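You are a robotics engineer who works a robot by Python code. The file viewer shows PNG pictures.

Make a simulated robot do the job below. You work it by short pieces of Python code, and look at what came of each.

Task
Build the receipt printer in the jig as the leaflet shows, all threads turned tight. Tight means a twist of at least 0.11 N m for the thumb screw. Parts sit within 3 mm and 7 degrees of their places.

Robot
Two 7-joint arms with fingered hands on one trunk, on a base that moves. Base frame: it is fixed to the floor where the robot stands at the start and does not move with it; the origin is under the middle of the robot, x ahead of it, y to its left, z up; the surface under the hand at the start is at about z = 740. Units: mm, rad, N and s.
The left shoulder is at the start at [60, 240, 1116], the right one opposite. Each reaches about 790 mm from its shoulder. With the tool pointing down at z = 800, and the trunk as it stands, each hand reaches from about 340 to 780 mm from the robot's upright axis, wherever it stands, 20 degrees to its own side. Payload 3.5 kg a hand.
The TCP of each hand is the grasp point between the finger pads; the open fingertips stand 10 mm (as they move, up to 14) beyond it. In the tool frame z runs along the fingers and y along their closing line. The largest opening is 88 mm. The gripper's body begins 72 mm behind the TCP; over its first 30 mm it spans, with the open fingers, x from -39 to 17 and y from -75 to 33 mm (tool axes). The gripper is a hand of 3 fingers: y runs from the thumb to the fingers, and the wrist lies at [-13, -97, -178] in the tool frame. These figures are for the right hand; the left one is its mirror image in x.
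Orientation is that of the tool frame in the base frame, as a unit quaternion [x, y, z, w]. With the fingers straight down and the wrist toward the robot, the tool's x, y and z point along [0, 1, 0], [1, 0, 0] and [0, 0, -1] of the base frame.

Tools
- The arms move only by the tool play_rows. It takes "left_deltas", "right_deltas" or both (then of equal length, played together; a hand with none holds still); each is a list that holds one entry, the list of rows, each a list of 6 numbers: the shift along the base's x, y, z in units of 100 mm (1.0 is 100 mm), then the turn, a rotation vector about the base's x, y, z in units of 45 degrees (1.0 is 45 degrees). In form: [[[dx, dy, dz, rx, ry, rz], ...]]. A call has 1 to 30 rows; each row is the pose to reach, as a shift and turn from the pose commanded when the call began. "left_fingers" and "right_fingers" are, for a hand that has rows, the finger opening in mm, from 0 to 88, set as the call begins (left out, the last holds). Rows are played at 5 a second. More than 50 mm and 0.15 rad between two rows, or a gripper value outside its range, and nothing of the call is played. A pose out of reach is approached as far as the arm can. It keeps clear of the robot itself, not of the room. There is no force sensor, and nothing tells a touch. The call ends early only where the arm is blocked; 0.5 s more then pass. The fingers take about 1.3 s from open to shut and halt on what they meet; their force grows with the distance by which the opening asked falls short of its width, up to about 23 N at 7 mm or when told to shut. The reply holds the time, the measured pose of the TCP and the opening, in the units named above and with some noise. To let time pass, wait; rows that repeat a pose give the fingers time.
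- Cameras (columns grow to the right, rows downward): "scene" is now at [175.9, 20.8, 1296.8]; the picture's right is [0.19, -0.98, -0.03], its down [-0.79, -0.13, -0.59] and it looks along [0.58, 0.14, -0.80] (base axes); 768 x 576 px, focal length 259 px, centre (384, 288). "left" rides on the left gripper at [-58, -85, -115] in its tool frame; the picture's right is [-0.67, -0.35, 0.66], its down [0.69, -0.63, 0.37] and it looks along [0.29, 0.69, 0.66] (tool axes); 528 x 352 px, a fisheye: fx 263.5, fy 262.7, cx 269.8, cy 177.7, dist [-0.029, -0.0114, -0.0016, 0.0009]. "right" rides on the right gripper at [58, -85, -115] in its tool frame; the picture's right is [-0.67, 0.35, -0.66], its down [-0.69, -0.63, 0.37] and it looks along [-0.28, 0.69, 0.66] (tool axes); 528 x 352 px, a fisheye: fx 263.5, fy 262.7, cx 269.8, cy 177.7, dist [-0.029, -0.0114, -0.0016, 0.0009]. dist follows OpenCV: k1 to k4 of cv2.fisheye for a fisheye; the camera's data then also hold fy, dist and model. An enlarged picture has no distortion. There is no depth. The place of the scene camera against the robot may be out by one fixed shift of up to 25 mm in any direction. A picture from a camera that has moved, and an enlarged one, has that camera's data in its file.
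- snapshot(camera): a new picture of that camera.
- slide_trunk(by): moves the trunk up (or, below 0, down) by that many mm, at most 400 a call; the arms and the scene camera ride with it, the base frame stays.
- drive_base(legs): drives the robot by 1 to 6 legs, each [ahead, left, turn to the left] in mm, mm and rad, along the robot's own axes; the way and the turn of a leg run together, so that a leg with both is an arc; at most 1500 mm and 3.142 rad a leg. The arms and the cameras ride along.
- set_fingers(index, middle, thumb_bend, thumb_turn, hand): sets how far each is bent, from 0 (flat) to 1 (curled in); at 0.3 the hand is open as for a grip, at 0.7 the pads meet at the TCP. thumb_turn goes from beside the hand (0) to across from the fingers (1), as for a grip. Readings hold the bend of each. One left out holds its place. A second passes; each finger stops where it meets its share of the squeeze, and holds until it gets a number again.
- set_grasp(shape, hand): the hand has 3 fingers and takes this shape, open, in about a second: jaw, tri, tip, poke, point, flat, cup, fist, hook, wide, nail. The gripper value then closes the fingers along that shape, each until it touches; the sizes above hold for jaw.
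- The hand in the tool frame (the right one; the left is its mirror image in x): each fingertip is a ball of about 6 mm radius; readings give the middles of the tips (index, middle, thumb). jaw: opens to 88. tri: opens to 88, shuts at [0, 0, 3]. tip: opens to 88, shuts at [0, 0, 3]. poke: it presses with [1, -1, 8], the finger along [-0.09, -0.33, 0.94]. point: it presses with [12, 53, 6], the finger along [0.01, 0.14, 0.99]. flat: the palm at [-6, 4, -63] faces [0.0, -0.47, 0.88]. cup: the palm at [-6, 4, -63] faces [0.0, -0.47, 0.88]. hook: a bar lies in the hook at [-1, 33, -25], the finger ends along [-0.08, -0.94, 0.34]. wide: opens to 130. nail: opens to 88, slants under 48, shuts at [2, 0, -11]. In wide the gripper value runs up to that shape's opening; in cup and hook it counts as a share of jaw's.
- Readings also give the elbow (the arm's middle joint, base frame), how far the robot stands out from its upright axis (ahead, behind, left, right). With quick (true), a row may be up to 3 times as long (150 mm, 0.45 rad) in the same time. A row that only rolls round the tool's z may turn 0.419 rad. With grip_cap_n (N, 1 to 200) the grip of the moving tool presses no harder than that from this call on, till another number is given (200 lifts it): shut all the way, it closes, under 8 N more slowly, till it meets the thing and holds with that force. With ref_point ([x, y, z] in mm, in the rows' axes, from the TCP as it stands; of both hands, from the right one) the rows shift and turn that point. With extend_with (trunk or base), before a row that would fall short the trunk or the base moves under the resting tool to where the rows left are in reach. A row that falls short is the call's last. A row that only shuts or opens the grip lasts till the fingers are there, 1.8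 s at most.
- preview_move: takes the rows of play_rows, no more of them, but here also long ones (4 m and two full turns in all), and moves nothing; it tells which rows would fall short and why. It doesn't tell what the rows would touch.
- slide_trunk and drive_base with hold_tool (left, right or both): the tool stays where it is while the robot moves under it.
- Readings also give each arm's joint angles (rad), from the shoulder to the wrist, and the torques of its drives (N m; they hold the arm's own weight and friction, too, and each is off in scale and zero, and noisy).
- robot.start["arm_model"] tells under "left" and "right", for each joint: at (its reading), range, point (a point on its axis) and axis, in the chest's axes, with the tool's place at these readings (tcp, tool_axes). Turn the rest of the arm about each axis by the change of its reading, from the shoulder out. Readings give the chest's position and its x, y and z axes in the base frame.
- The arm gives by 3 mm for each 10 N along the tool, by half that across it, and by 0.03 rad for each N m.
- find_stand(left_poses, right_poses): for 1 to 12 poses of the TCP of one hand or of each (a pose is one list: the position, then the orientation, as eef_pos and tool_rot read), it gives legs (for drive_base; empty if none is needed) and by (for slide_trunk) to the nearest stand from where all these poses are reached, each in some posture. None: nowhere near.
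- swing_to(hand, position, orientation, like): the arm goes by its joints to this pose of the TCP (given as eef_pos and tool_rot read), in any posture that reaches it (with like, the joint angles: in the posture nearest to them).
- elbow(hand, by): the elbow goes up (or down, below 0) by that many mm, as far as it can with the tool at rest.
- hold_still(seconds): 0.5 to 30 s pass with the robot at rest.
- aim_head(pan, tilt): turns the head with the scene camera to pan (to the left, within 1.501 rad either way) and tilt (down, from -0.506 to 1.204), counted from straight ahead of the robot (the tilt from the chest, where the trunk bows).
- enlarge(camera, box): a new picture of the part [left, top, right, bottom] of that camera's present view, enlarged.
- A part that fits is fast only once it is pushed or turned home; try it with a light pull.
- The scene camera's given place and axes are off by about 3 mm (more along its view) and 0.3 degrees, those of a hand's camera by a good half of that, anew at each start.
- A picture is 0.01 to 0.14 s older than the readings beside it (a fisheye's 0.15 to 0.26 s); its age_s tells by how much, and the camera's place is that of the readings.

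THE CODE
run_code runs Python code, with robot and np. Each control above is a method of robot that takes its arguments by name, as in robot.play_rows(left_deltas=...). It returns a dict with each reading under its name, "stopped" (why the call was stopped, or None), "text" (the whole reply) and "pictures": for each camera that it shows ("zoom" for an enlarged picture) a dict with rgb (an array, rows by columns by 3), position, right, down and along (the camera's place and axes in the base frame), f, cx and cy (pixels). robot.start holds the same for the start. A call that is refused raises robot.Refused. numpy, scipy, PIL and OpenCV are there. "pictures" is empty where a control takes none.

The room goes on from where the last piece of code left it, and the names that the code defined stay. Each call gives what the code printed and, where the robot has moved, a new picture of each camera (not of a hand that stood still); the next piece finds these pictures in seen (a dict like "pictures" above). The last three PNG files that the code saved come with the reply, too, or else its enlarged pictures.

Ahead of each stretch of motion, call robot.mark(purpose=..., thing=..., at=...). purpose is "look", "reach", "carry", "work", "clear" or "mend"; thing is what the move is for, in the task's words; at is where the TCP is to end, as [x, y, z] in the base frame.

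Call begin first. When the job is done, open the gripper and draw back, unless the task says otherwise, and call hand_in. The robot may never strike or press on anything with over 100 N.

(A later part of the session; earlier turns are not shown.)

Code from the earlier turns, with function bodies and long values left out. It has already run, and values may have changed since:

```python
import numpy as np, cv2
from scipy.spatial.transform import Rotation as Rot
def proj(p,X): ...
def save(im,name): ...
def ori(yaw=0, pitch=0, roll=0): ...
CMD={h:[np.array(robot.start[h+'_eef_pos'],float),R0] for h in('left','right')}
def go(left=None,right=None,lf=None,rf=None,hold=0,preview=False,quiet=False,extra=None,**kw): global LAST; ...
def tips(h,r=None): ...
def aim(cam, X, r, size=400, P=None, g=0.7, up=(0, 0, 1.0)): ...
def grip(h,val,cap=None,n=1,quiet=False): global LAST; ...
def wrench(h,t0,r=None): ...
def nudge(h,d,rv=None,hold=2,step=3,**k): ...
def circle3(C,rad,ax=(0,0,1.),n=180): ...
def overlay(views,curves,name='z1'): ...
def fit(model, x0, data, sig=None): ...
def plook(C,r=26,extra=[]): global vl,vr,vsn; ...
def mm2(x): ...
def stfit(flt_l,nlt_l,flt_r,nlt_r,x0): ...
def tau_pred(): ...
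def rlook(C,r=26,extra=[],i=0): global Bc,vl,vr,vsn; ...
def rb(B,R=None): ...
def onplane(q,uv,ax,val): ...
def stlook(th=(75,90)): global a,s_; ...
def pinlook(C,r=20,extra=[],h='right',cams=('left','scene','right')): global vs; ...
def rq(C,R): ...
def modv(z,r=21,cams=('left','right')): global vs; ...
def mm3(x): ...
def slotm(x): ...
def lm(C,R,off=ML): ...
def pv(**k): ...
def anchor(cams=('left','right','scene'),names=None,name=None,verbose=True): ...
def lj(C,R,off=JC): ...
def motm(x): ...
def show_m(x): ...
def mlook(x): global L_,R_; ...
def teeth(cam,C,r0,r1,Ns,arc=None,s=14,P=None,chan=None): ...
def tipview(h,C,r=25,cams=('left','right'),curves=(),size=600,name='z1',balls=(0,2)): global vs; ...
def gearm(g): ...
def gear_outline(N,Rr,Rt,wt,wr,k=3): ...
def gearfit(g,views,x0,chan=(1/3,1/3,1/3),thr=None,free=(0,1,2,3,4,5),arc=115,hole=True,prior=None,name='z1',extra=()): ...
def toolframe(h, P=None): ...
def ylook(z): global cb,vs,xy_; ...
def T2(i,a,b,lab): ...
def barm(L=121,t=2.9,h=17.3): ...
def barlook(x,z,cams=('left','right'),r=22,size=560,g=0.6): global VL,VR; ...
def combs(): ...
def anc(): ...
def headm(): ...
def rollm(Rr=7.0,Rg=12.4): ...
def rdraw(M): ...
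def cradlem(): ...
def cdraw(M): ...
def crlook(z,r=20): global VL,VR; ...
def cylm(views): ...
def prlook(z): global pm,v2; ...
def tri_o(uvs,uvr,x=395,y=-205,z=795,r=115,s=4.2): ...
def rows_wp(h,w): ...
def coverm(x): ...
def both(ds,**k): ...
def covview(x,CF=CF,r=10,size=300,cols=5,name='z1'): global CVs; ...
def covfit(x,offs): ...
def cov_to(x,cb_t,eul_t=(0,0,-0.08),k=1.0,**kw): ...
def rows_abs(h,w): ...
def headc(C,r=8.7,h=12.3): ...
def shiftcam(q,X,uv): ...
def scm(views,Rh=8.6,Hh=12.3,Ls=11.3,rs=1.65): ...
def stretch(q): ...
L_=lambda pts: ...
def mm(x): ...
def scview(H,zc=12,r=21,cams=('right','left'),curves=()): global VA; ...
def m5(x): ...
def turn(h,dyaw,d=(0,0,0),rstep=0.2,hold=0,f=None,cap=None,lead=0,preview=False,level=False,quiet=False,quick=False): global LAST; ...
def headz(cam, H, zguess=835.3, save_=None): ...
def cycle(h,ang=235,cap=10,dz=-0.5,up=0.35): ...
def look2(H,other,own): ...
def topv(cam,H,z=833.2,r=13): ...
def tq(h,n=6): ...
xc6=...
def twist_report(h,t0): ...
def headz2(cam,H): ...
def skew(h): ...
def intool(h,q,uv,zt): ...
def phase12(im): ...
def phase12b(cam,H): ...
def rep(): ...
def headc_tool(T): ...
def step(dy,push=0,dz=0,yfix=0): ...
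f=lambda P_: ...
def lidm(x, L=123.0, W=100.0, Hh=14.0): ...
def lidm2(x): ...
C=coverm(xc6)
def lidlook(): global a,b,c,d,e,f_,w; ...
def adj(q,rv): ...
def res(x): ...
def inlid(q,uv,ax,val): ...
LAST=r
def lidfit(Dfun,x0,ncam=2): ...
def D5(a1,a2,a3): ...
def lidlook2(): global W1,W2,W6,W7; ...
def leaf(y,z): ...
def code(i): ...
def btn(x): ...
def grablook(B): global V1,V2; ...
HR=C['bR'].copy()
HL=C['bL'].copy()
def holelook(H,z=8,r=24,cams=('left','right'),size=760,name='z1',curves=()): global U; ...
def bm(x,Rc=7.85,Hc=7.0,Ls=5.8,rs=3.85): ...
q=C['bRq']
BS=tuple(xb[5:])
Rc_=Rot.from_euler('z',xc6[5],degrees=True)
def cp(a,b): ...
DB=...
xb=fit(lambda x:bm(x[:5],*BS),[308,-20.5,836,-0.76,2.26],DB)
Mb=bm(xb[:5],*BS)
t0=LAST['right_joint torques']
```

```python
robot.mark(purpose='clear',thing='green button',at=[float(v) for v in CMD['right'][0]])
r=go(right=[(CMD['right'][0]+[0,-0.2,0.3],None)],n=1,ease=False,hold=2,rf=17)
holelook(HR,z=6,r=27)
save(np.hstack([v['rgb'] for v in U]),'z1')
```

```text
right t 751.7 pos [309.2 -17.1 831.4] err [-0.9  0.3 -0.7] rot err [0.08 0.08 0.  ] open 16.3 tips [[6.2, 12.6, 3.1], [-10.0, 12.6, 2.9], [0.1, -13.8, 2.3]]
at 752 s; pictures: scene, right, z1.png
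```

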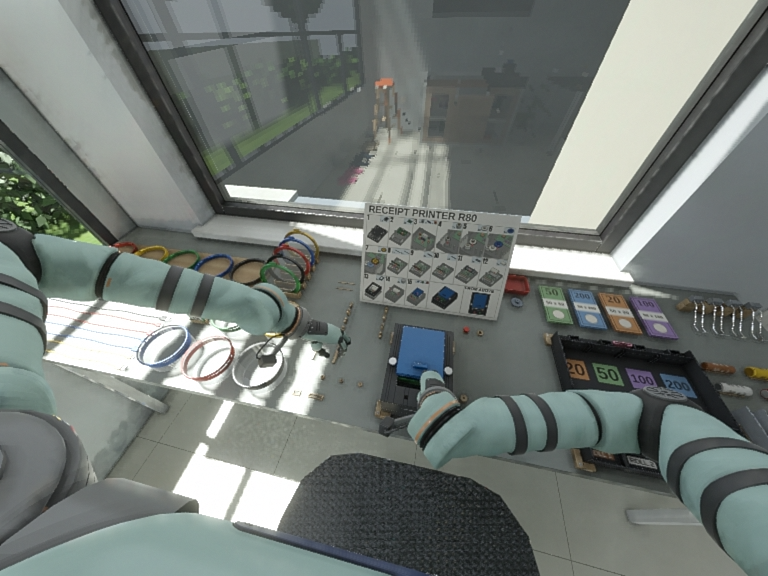

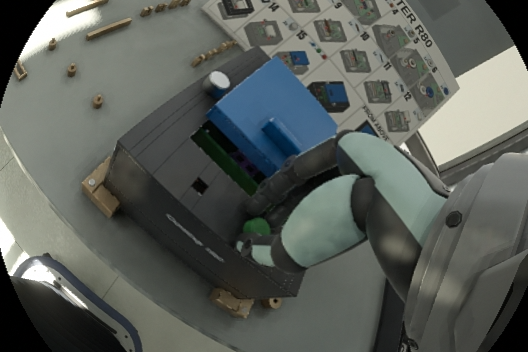

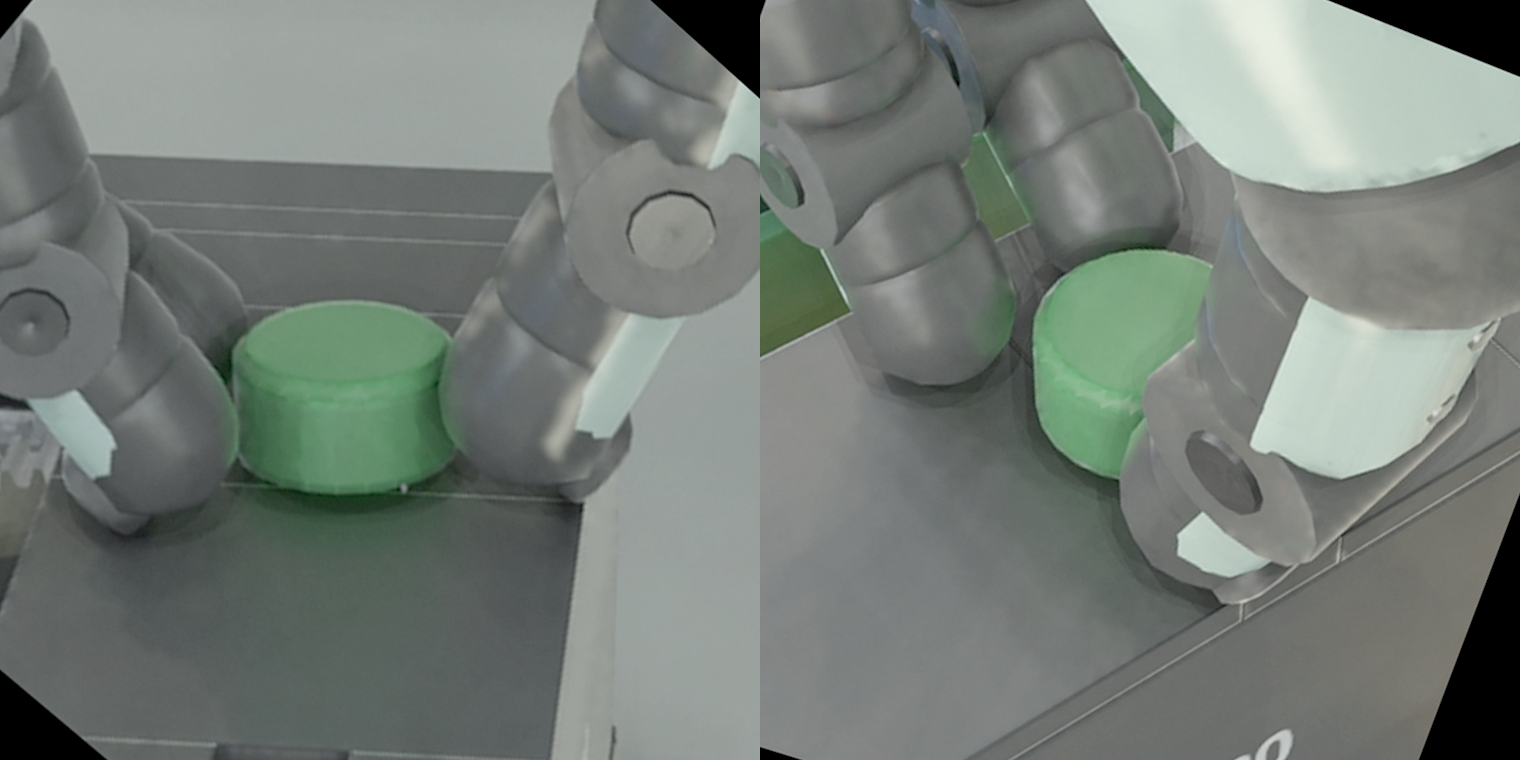

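```python
c=CMD['right'][0].copy()
robot.mark(purpose='work',thing='green button',at=[325.3,-20.6,840])
r=go(right=[(c+[-0.8,0,2],None),(c+[-0.8,0,13.5],None),((325.3,-20.6,845),None),((325.3,-20.6,843),None)],step=7,blend=2,hold=2)
t0=r['right_joint torques']
holelook(HR,z=8,r=27)
save(np.hstack([v['rgb'] for v in U]),'z1'); U0=U[0]['rgb'].copy()
```

```text
right t 753.6 pos [325.6 -19.6 841.6] err [ 0.3  1.  -1.4] rot err [0.08 0.08 0.  ] open 16.1 tips [[6.1, 14.8, 2.9], [-10.5, 14.7, 2.1], [-0.1, -15.4, 2.6]]
at 754 s; pictures: scene, right, z1.png
```

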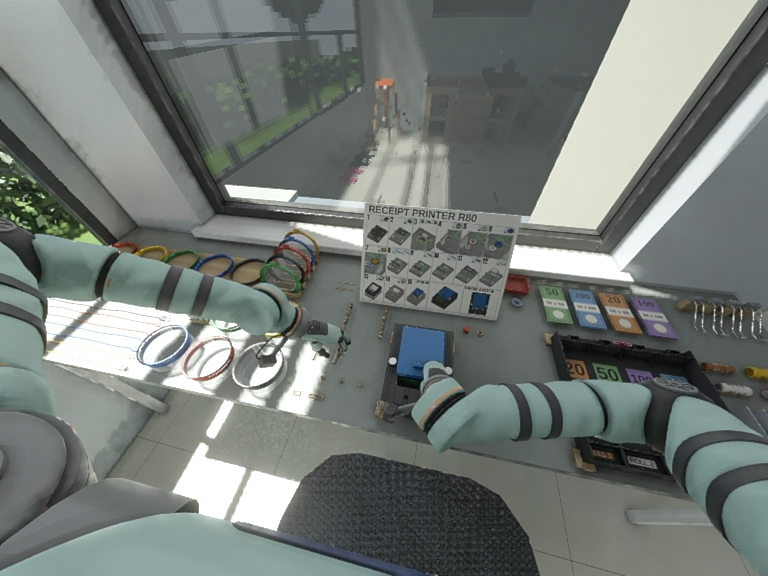

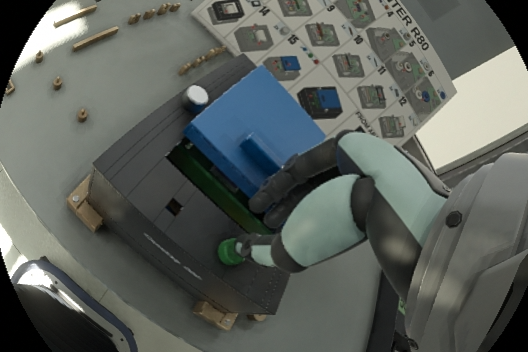

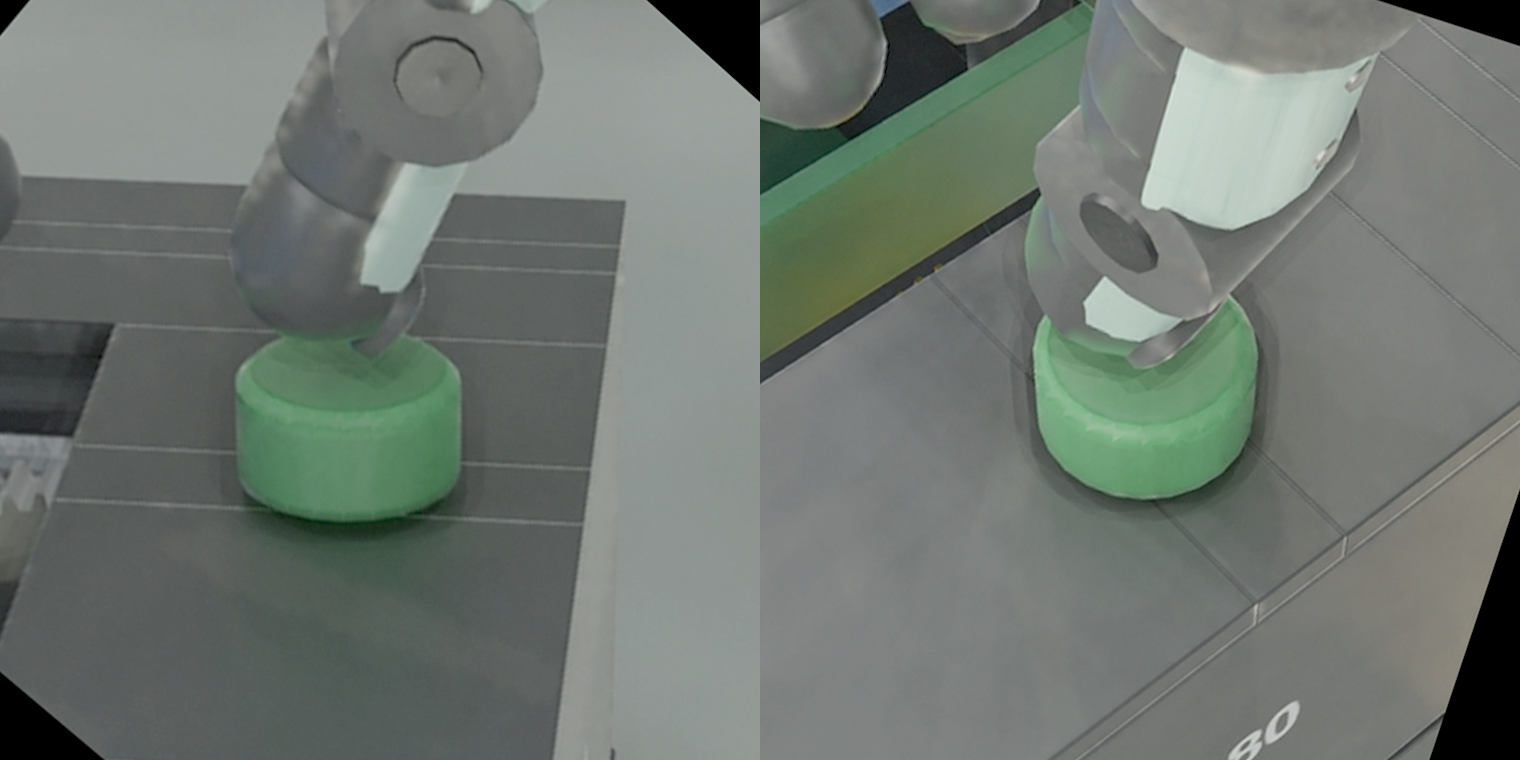

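```python
r=nudge('right',[1.2,-0.4,-8.5],step=2.2,hold=1); print(wrench('right',t0))
holelook(HR,z=8,r=27)
save(np.hstack([U0,U[0]['rgb']]),'z1')
```

```text
right t 755.1 pos [326.8 -21.  838.6] err [ 0.3 -0.   4.1] rot err [0.41 0.24 0.32] open 18.3 tips [[6.1, 14.8, 2.9], [-10.5, 14.7, 2.1], [0.1, -14.7, 2.4]]
   torques [6.9, 2.2, 2.21, -0.02, 0.31, 0.38, -0.31]
(array([-1.85, -0.9 , 11.86,  0.23,  0.04,  0.1 ]), array([-2. ,  0.2, 11.7]))
at 755 s; pictures: scene, right, z1.png
```

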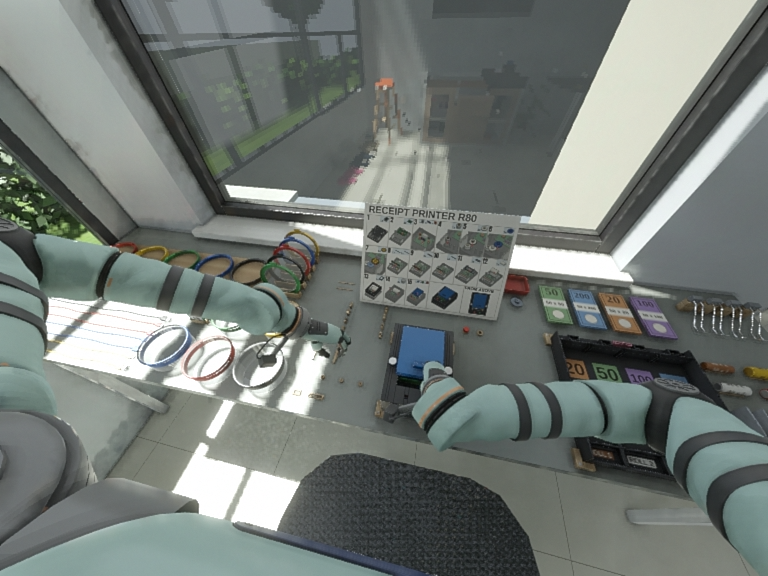

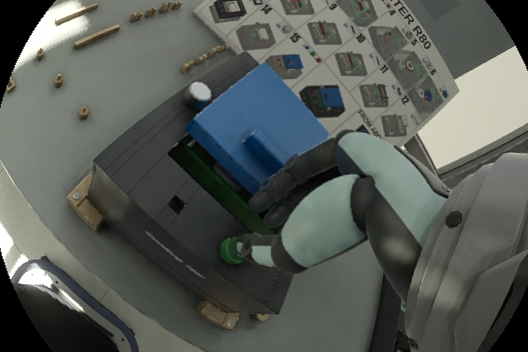

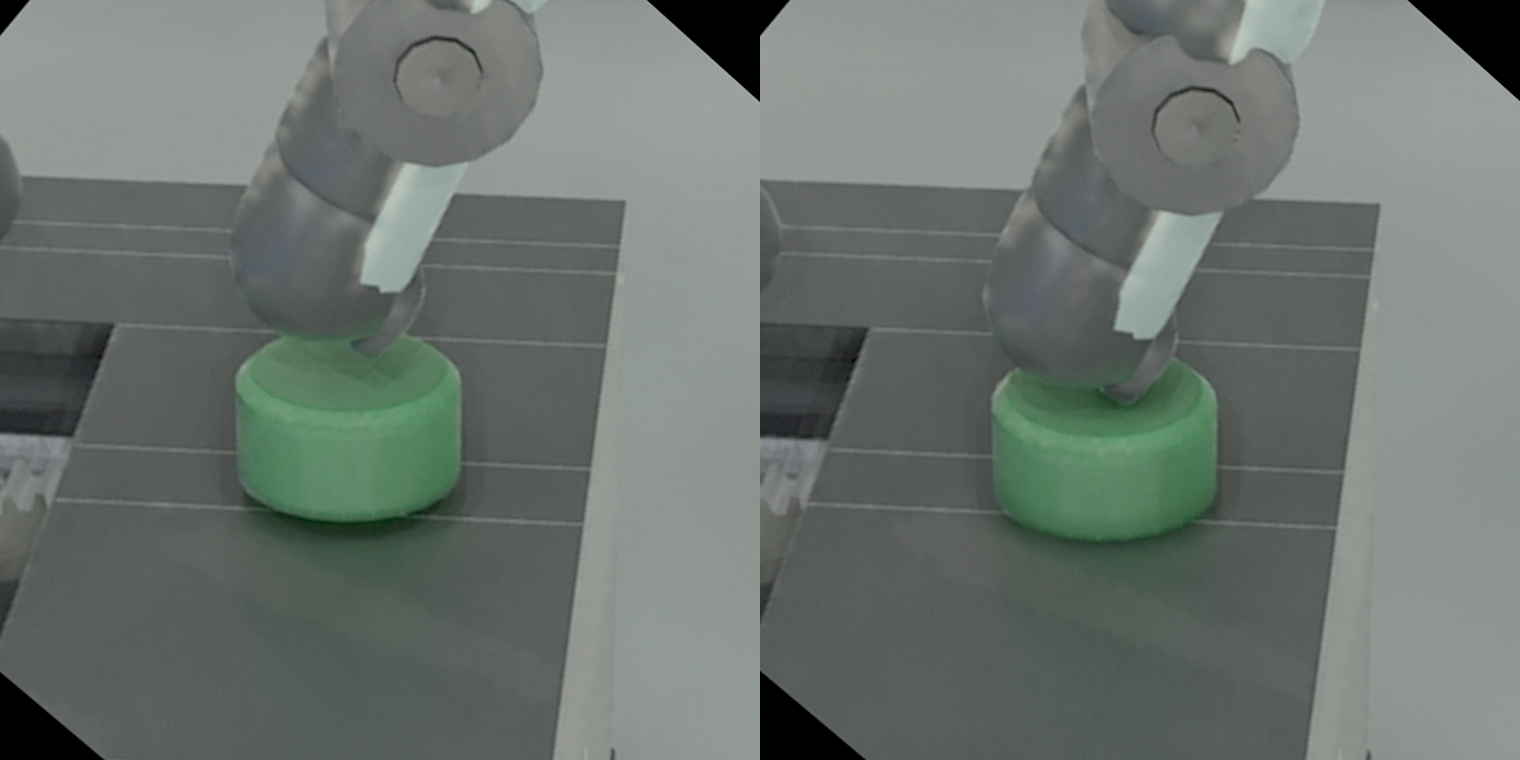

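```python
robot.mark(purpose='work',thing='green button',at=[309.3,-17.7,832])
r=go(right=[((325.8,-20.6,843.5),None),((309.3,-18.0,843.5),None),((309.3,-18.0,831.8),None)],step=8,blend=2,hold=1,rf=20)
r=grip('right',0,cap=5,n=3)
t0=r['right_joint torques']
holelook(HR,z=8,r=27); U0=U[0]['rgb'].copy()
r=nudge('right',[0,0,3.0],step=1.5,hold=1); print(wrench('right',t0))
holelook(HR,z=8,r=27)
save(np.hstack([U0,U[0]['rgb']]),'z1')
```

```text
right t 756.5 pos [309.2 -16.6 833. ] err [-0.1  1.4  1.2] rot err [-0.   -0.    0.16] open 18.2 tips [[4.5, 15.8, 2.9], [-9.8, 15.6, 3.5], [-0.6, -16.7, 3.1]]
right t 757.8 pos [308.9 -16.4 833.2] err [-0.4  1.6  1.4] rot err [0.   0.16 0.16] open 6.1 tips [[5.6, 7.9, 3.7], [-9.6, 10.5, 3.8], [0.3, -10.7, 2.6]]
right t 758.6 pos [309.3 -16.6 834. ] err [ 0.   1.4 -0.8] rot err [0.   0.16 0.16] open 4.0 tips [[4.8, 8.2, 3.0], [-10.8, 10.7, 4.4], [0.3, -10.7, 2.6]]
   torques [9.27, 0.94, 5.47, 3.06, -0.78, -0.39, -0.29]
(array([ 0.48,  0.7 , -3.62,  0.01,  0.1 , -0.03]), array([ 0.2,  0.9, -4. ]))
at 759 s; pictures: scene, right, z1.png
```

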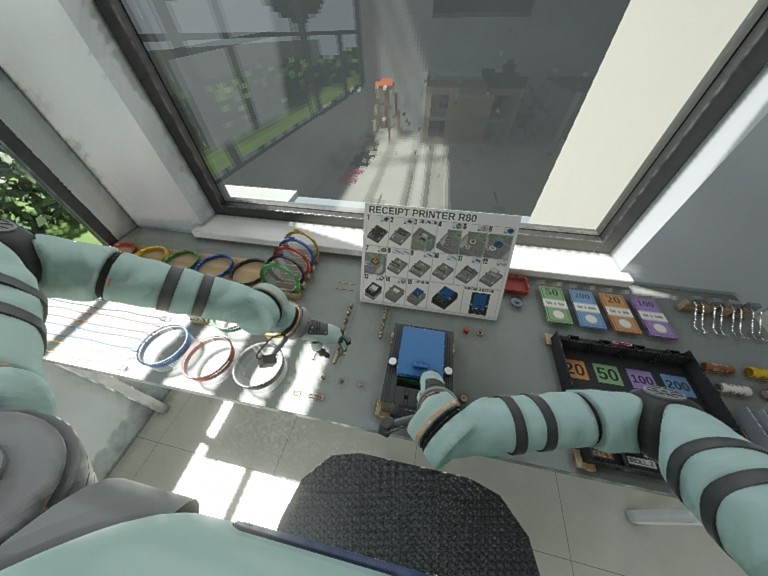

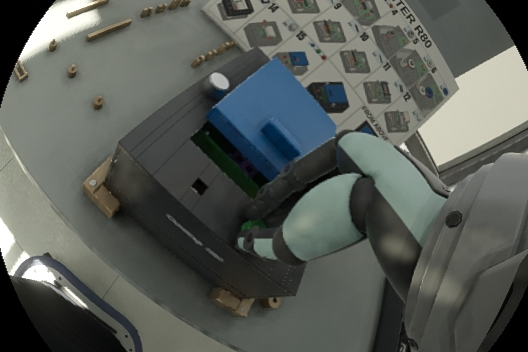

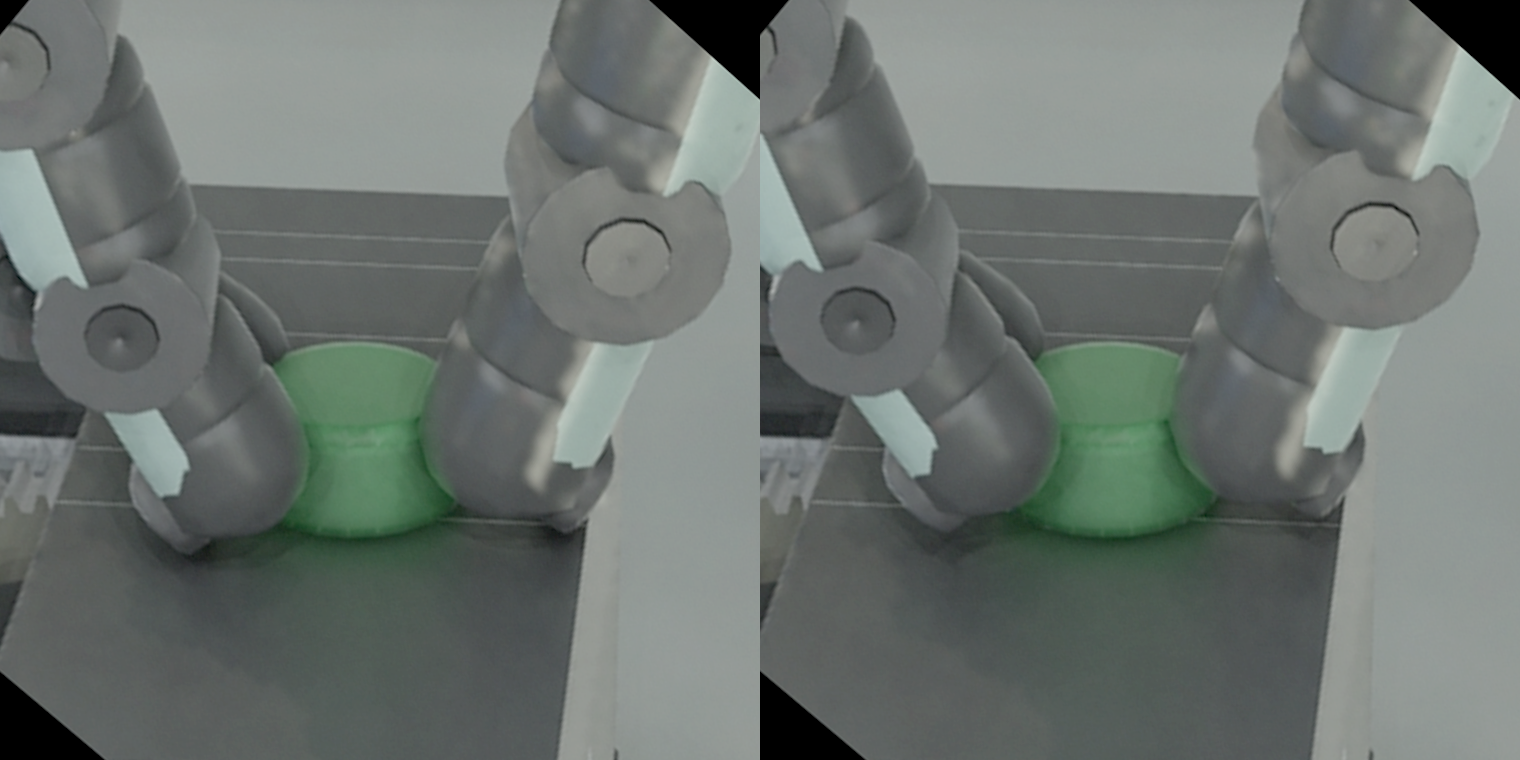

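```python
c=CMD['right'][0].copy()
robot.mark(purpose='clear',thing='green button',at=[float(v) for v in c+[0,0,28]])
hov=np.array([551.5,-117.0,769.0])
wp=[(c+[0,0,30],ori(0)),((420,-95,868),ori(0)),((545,-118,850),ori(0)),(hov+[0,0,20],ori(0)),(hov,ori(0))]
if pv(right=wp,blend=14):
    go(right=[(c+[0,0,-0.6],None)],rf=25,n=1,hold=1,ease=False)
    robot.mark(purpose='reach',thing='red button',at=[551.6,-117.4,756.3])
    go(right=wp,blend=14,hold=2)
    t0=LAST['right_joint torques']
    RBt=np.array([551.25,-119.5,755.0])
    V1=aim('right',RBt+[0,0,5],30,size=760,g=0.7); V2=aim('scene',RBt+[0,0,5],30,size=760,g=0.7)
    print(tips('right').round(1))
    overlay([V1,V2],bm([*RBt,0,0],*BS)['curves'][:3]+[(circle3(t,6,V1['along']),(0,255,0)) for t in tips('right')],'z1')
```

```text
every row is in reach
right t 760.2 pos [309.7 -16.9 834.4] err [0.4 1.1 0.2] rot err [0.   0.16 0.16] open 25.8 tips [[4.8, 19.0, 3.7], [-9.5, 18.1, 2.8], [0.1, -19.1, 2.0]]
right t 763.0 pos [ 549.9 -115.8  768.8] err [-1.6  1.2 -0.2] rot err [0.   0.16 0.16] open 25.8 tips [[4.8, 19.0, 3.7], [-9.5, 18.1, 2.8], [0.1, -19.1, 2.0]]
[[ 568.9 -110.9  765. ]
 [ 568.  -125.2  765.9]
 [ 530.8 -115.8  766.9]]
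at 763 s; pictures: scene, right, z1.png
```

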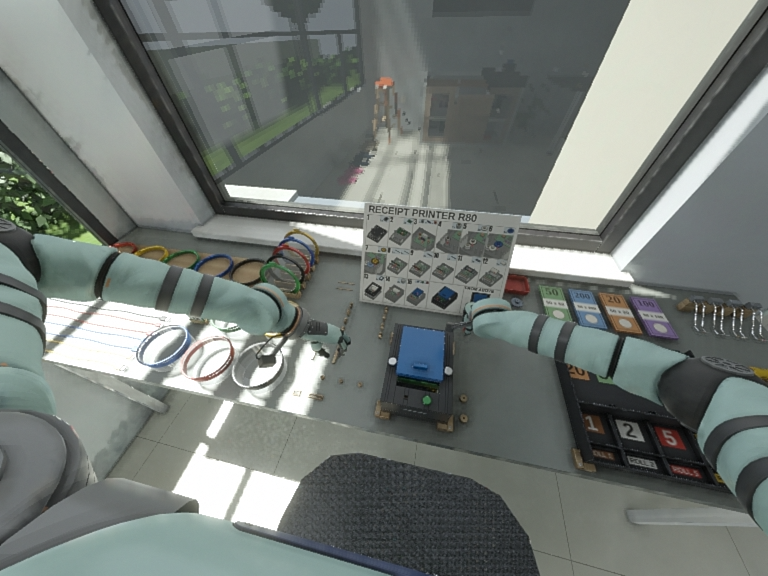

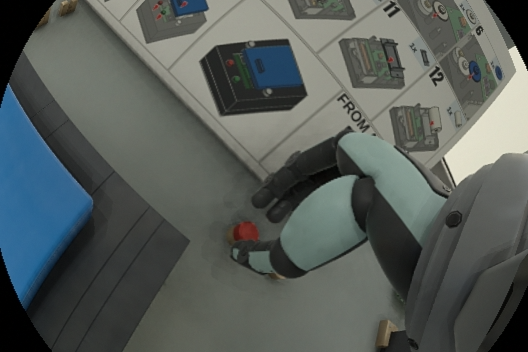

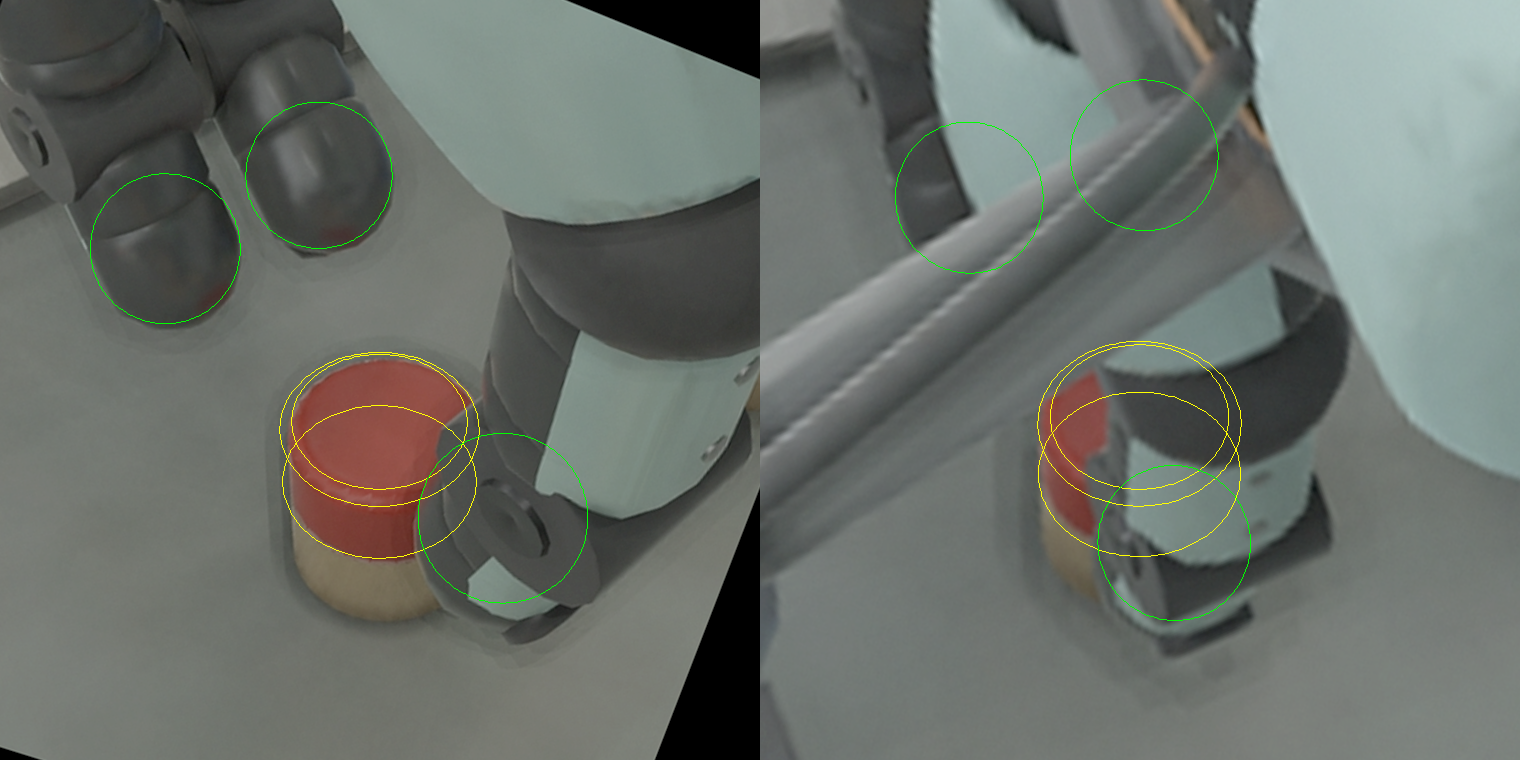

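```python
c=CMD['right'][0].copy()
r=go(right=[(c+[1.0,-1.1,-5],None),(c+[1.0,-1.1,-13.0],None)],step=5,blend=1,hold=1); print(wrench('right',t0))
p=np.array(r['right_eef_pos'])
if abs(p[1]+117.3)<1.8 and abs(p[2]-755.7)<1.3:
    r=grip('right',0,cap=5,n=3)
V1=aim('right',RBt+[0,0,-2],25,size=760,g=0.6); print(tips('right').round(1))
overlay([V1],bm([*RBt,0,0],*BS)['curves'][:3]+[(circle3(t,6,V1['along']),(0,255,0)) for t in tips('right')],'z1')
```

```text
right t 764.4 pos [ 552.  -117.3  755.3] err [-0.5  0.8 -0.7] rot err [0.   0.16 0.16] open 25.8 tips [[4.8, 19.0, 3.7], [-9.5, 18.1, 2.8], [0.1, -19.1, 2.0]]
(array([-3.09, -3.28,  0.86,  0.58, -0.61,  0.18]), array([ 0.6, -0.4, -1. ]))
right t 766.0 pos [ 551.9 -116.9  755.5] err [-0.6  1.2 -0.5] rot err [0.16 0.16 0.16] open 9.1 tips [[5.5, 9.3, 3.9], [-10.2, 11.6, 2.7], [-0.3, -12.4, 3.0]]
[[ 561.2 -111.4  751.6]
 [ 563.5 -127.1  752.7]
 [ 539.5 -117.2  752.5]]
at 766 s; pictures: scene, right, z1.png
```

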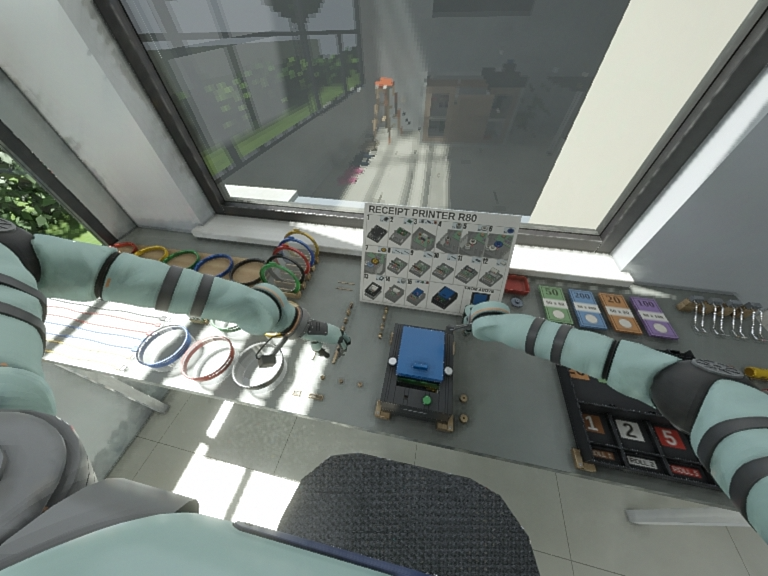

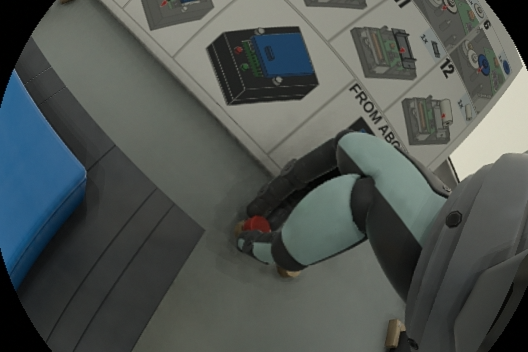

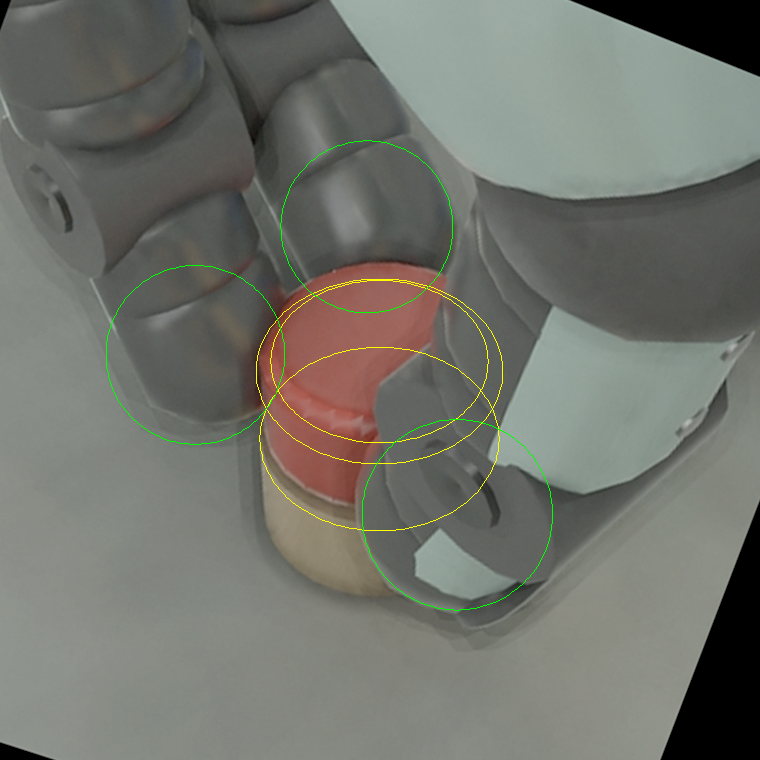

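```python
c=CMD['right'][0].copy()
hv=HL+[0.9,0.2,17.5]-ori(0).apply([-2.6,-0.5,0.8])
robot.mark(purpose='carry',thing='red button',at=[float(v) for v in hv-[0,0,7.5]])
wp=[((548,-118,858),ori(0)),((345,-45,872),ori(0)),(hv+[0,0,20],ori(0)),(hv,ori(0))]
go(right=[(c+[0,0,14],None)],step=7,ease=False,quiet=True)
if pv(right=wp,blend=14,step=36):
    go(right=wp,blend=14,step=36,hold=2)
    t0=LAST['right_joint torques']
holelook(HL,z=10,r=27)
save(np.hstack([v['rgb'] for v in U]),'z2')
```

```text
every row is in reach
right t 769.9 pos [310.   26.2 839.8] err [ 0.2 -0.2  0.6] rot err [-0.08 -0.08 -0.  ] open 10.3 tips [[5.1, 9.3, 2.8], [-10.7, 11.1, 2.4], [-0.8, -11.8, 1.7]]
at 770 s; pictures: scene, right, z1.png, z2.png
```

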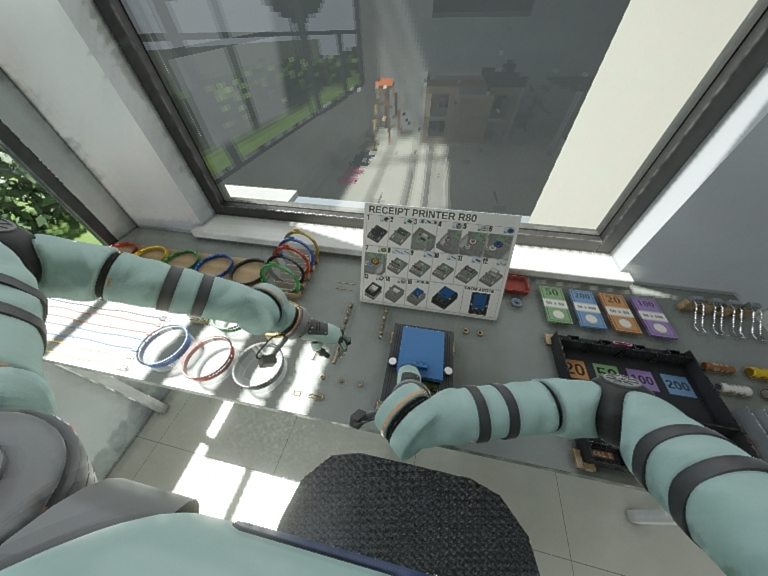

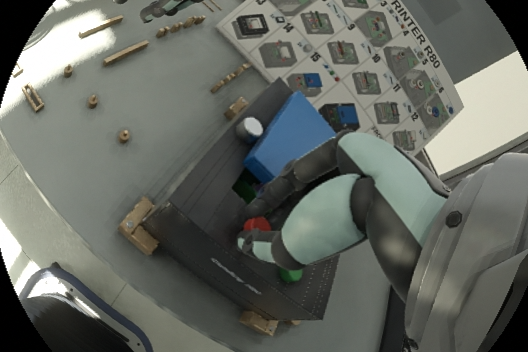

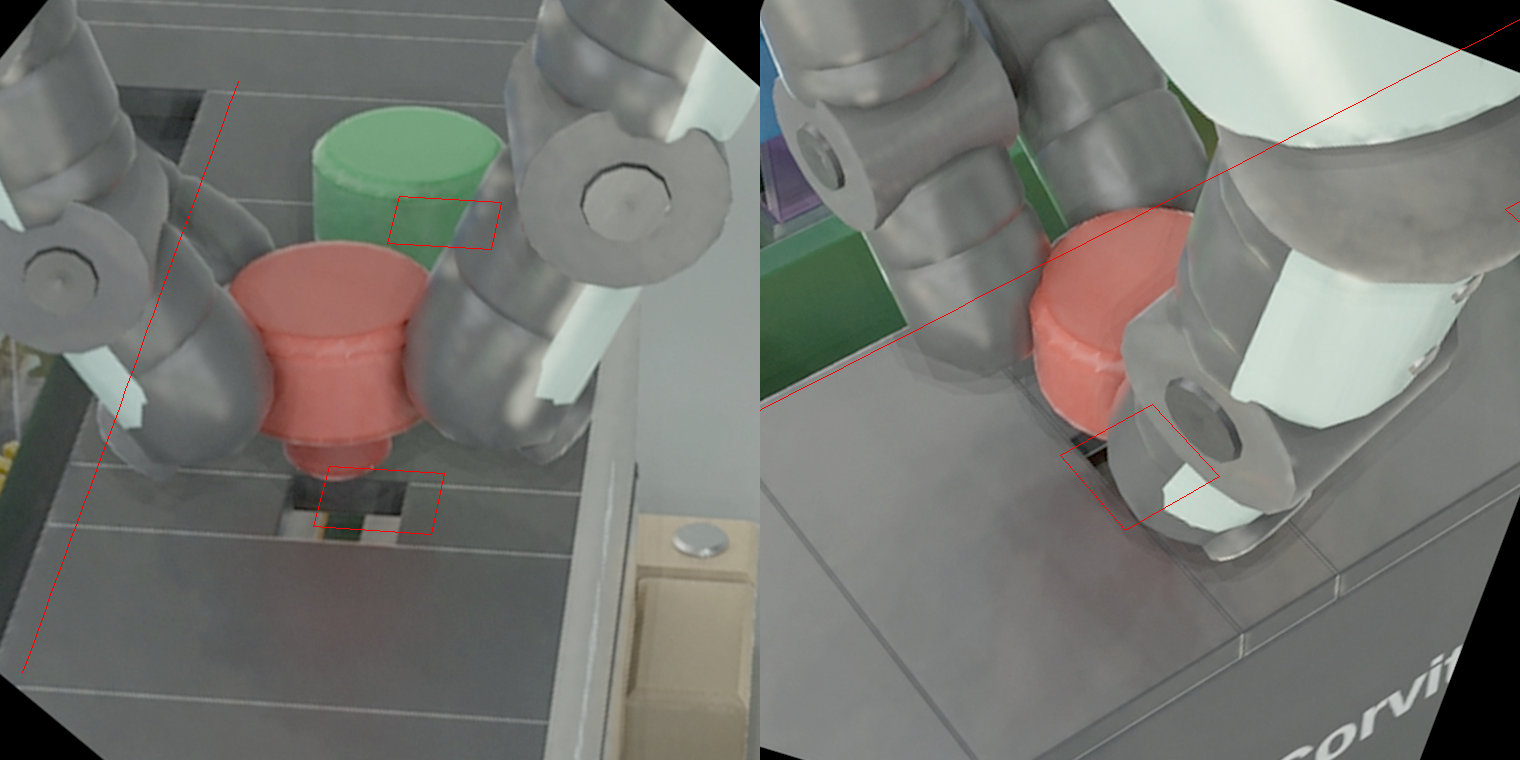

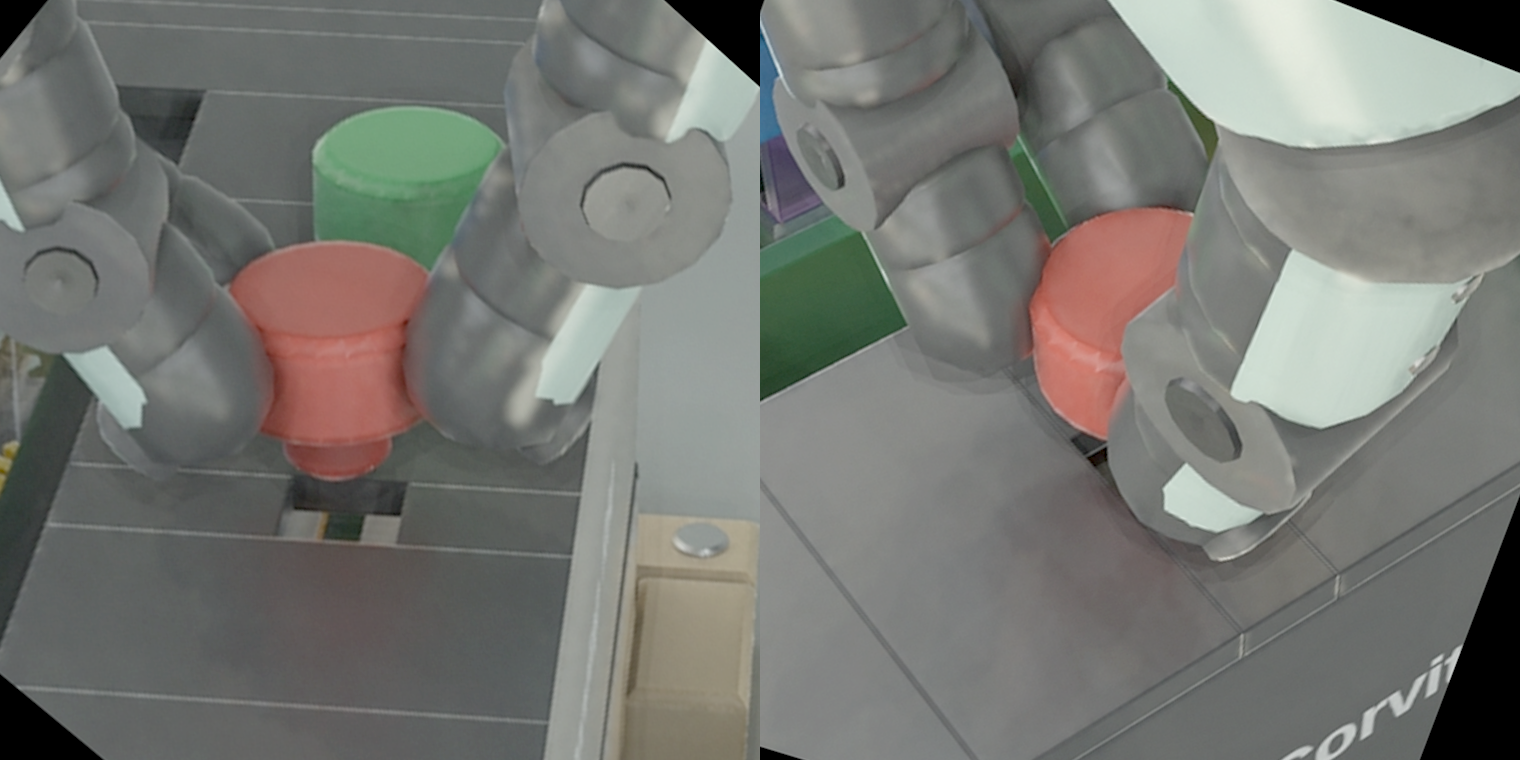

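```python
shiftcam(U[0],HL,np.mean([(291,475),(409,482),(398,545),(277,537)],0))
shiftcam(U[1],(cp(-100,22+4.25)+cp(-100,22-4.25))/2,((482+577)/2,(633+575)/2))
DB=[(U[0],'topi',[(335,242),(260,256),(405,256),(335,337),(385,327),(270,323)]),(U[0],'mid',[(335,445),(265,432),(422,419),(392,436)]),(U[0],'s1',[(283,448),(391,444)]),(U[0],'s2',[(337,480)]),
  (U[1],'top',[(270,312),(290,250)]),(U[1],'topi',[(390,209),(335,222),(432,212),(305,320),(355,355)]),(U[1],'mid',[(277,380),(305,420),(346,440)])]
xb=fit(lambda x:bm(x[:5],*BS),[308.5,23.5,838,0,1],DB)
Mb=bm(xb[:5],*BS); print('tip',Mb['tip'].round(2),'hole',HL.round(2))
overlay(U,Mb['curves']+[(C['bLq'],(255,0,0)),(C['wF'],(255,0,0)),(C['Ft'],(255,0,0))],'z1')
```

```text
cam shift [-2.59  0.73]
cam shift [ 0.75 -1.12]
fit [308.96  23.41 838.92   0.71   0.36] res px [ 1.  3. -1.  1. -3. -3.  3.  1. -3.  1.  1.  0.  0.  4. -3. -0. -3.  4. -5.  0.  0.  2.  1.]
tip [308.87  23.59 825.09] hole [308.43  23.62 820.9 ]
at 770 s; pictures: z1.png
```

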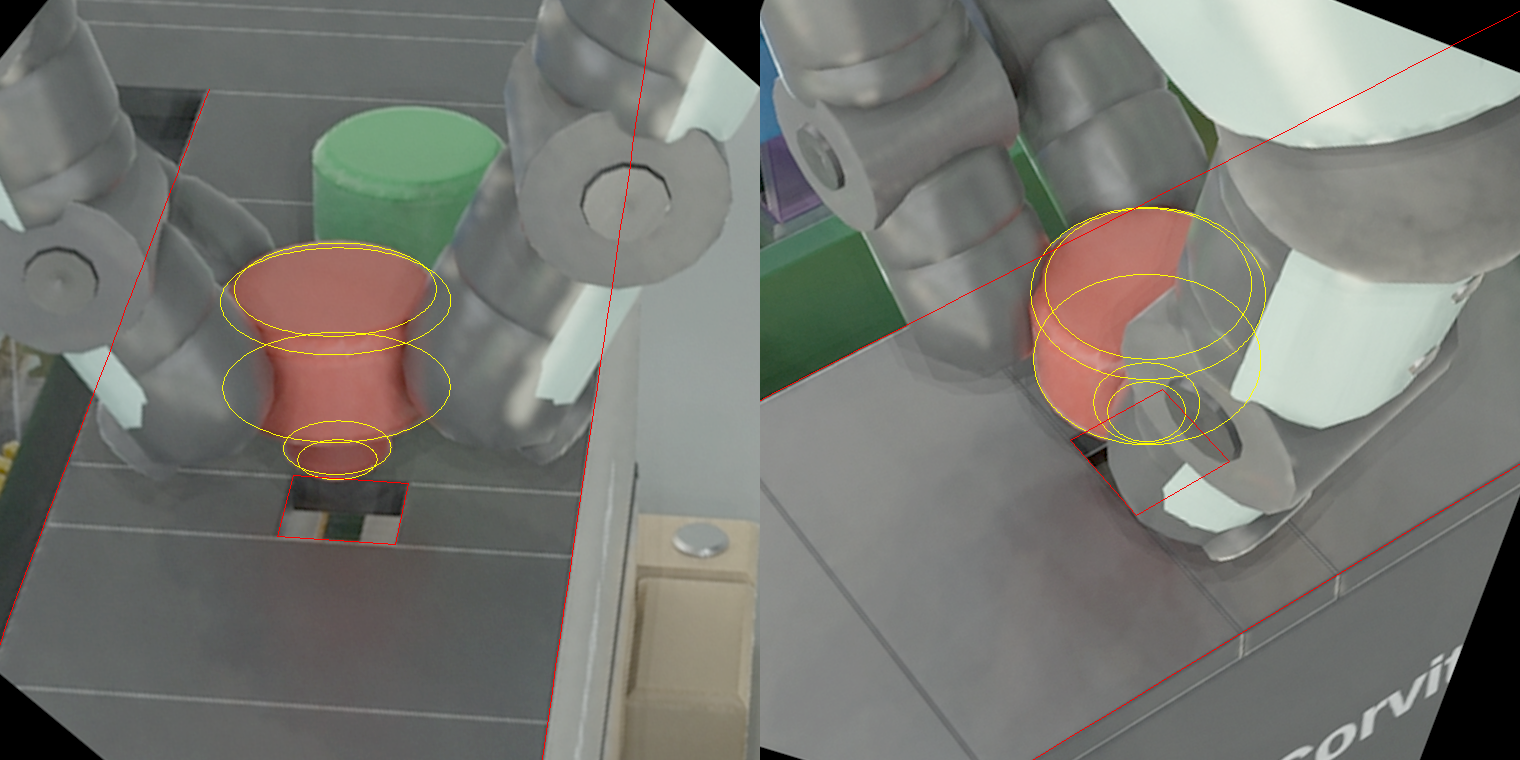

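```python
c=CMD['right'][0].copy()
r=go(right=[(c+[-0.35,0,-2],None),(c+[-0.35,0,-7.4],None)],step=1.9,blend=0,ease=False,hold=2); print(wrench('right',t0))
holelook(HL,z=6,r=27)
save(np.hstack([v['rgb'] for v in U]),'z1')
```

```text
right t 771.2 pos [309.9  26.5 832.2] err [0.4 0.1 0.4] rot err [-0.08 -0.08 -0.  ] open 10.3 tips [[5.5, 8.2, 3.2], [-10.7, 11.1, 2.4], [-1.0, -12.0, 2.8]]
(array([ 0.74, -2.01,  0.12,  0.5 ,  0.3 ,  0.43]), array([-0.7,  0. , -0.1]))
at 771 s; pictures: scene, right, z1.png
```

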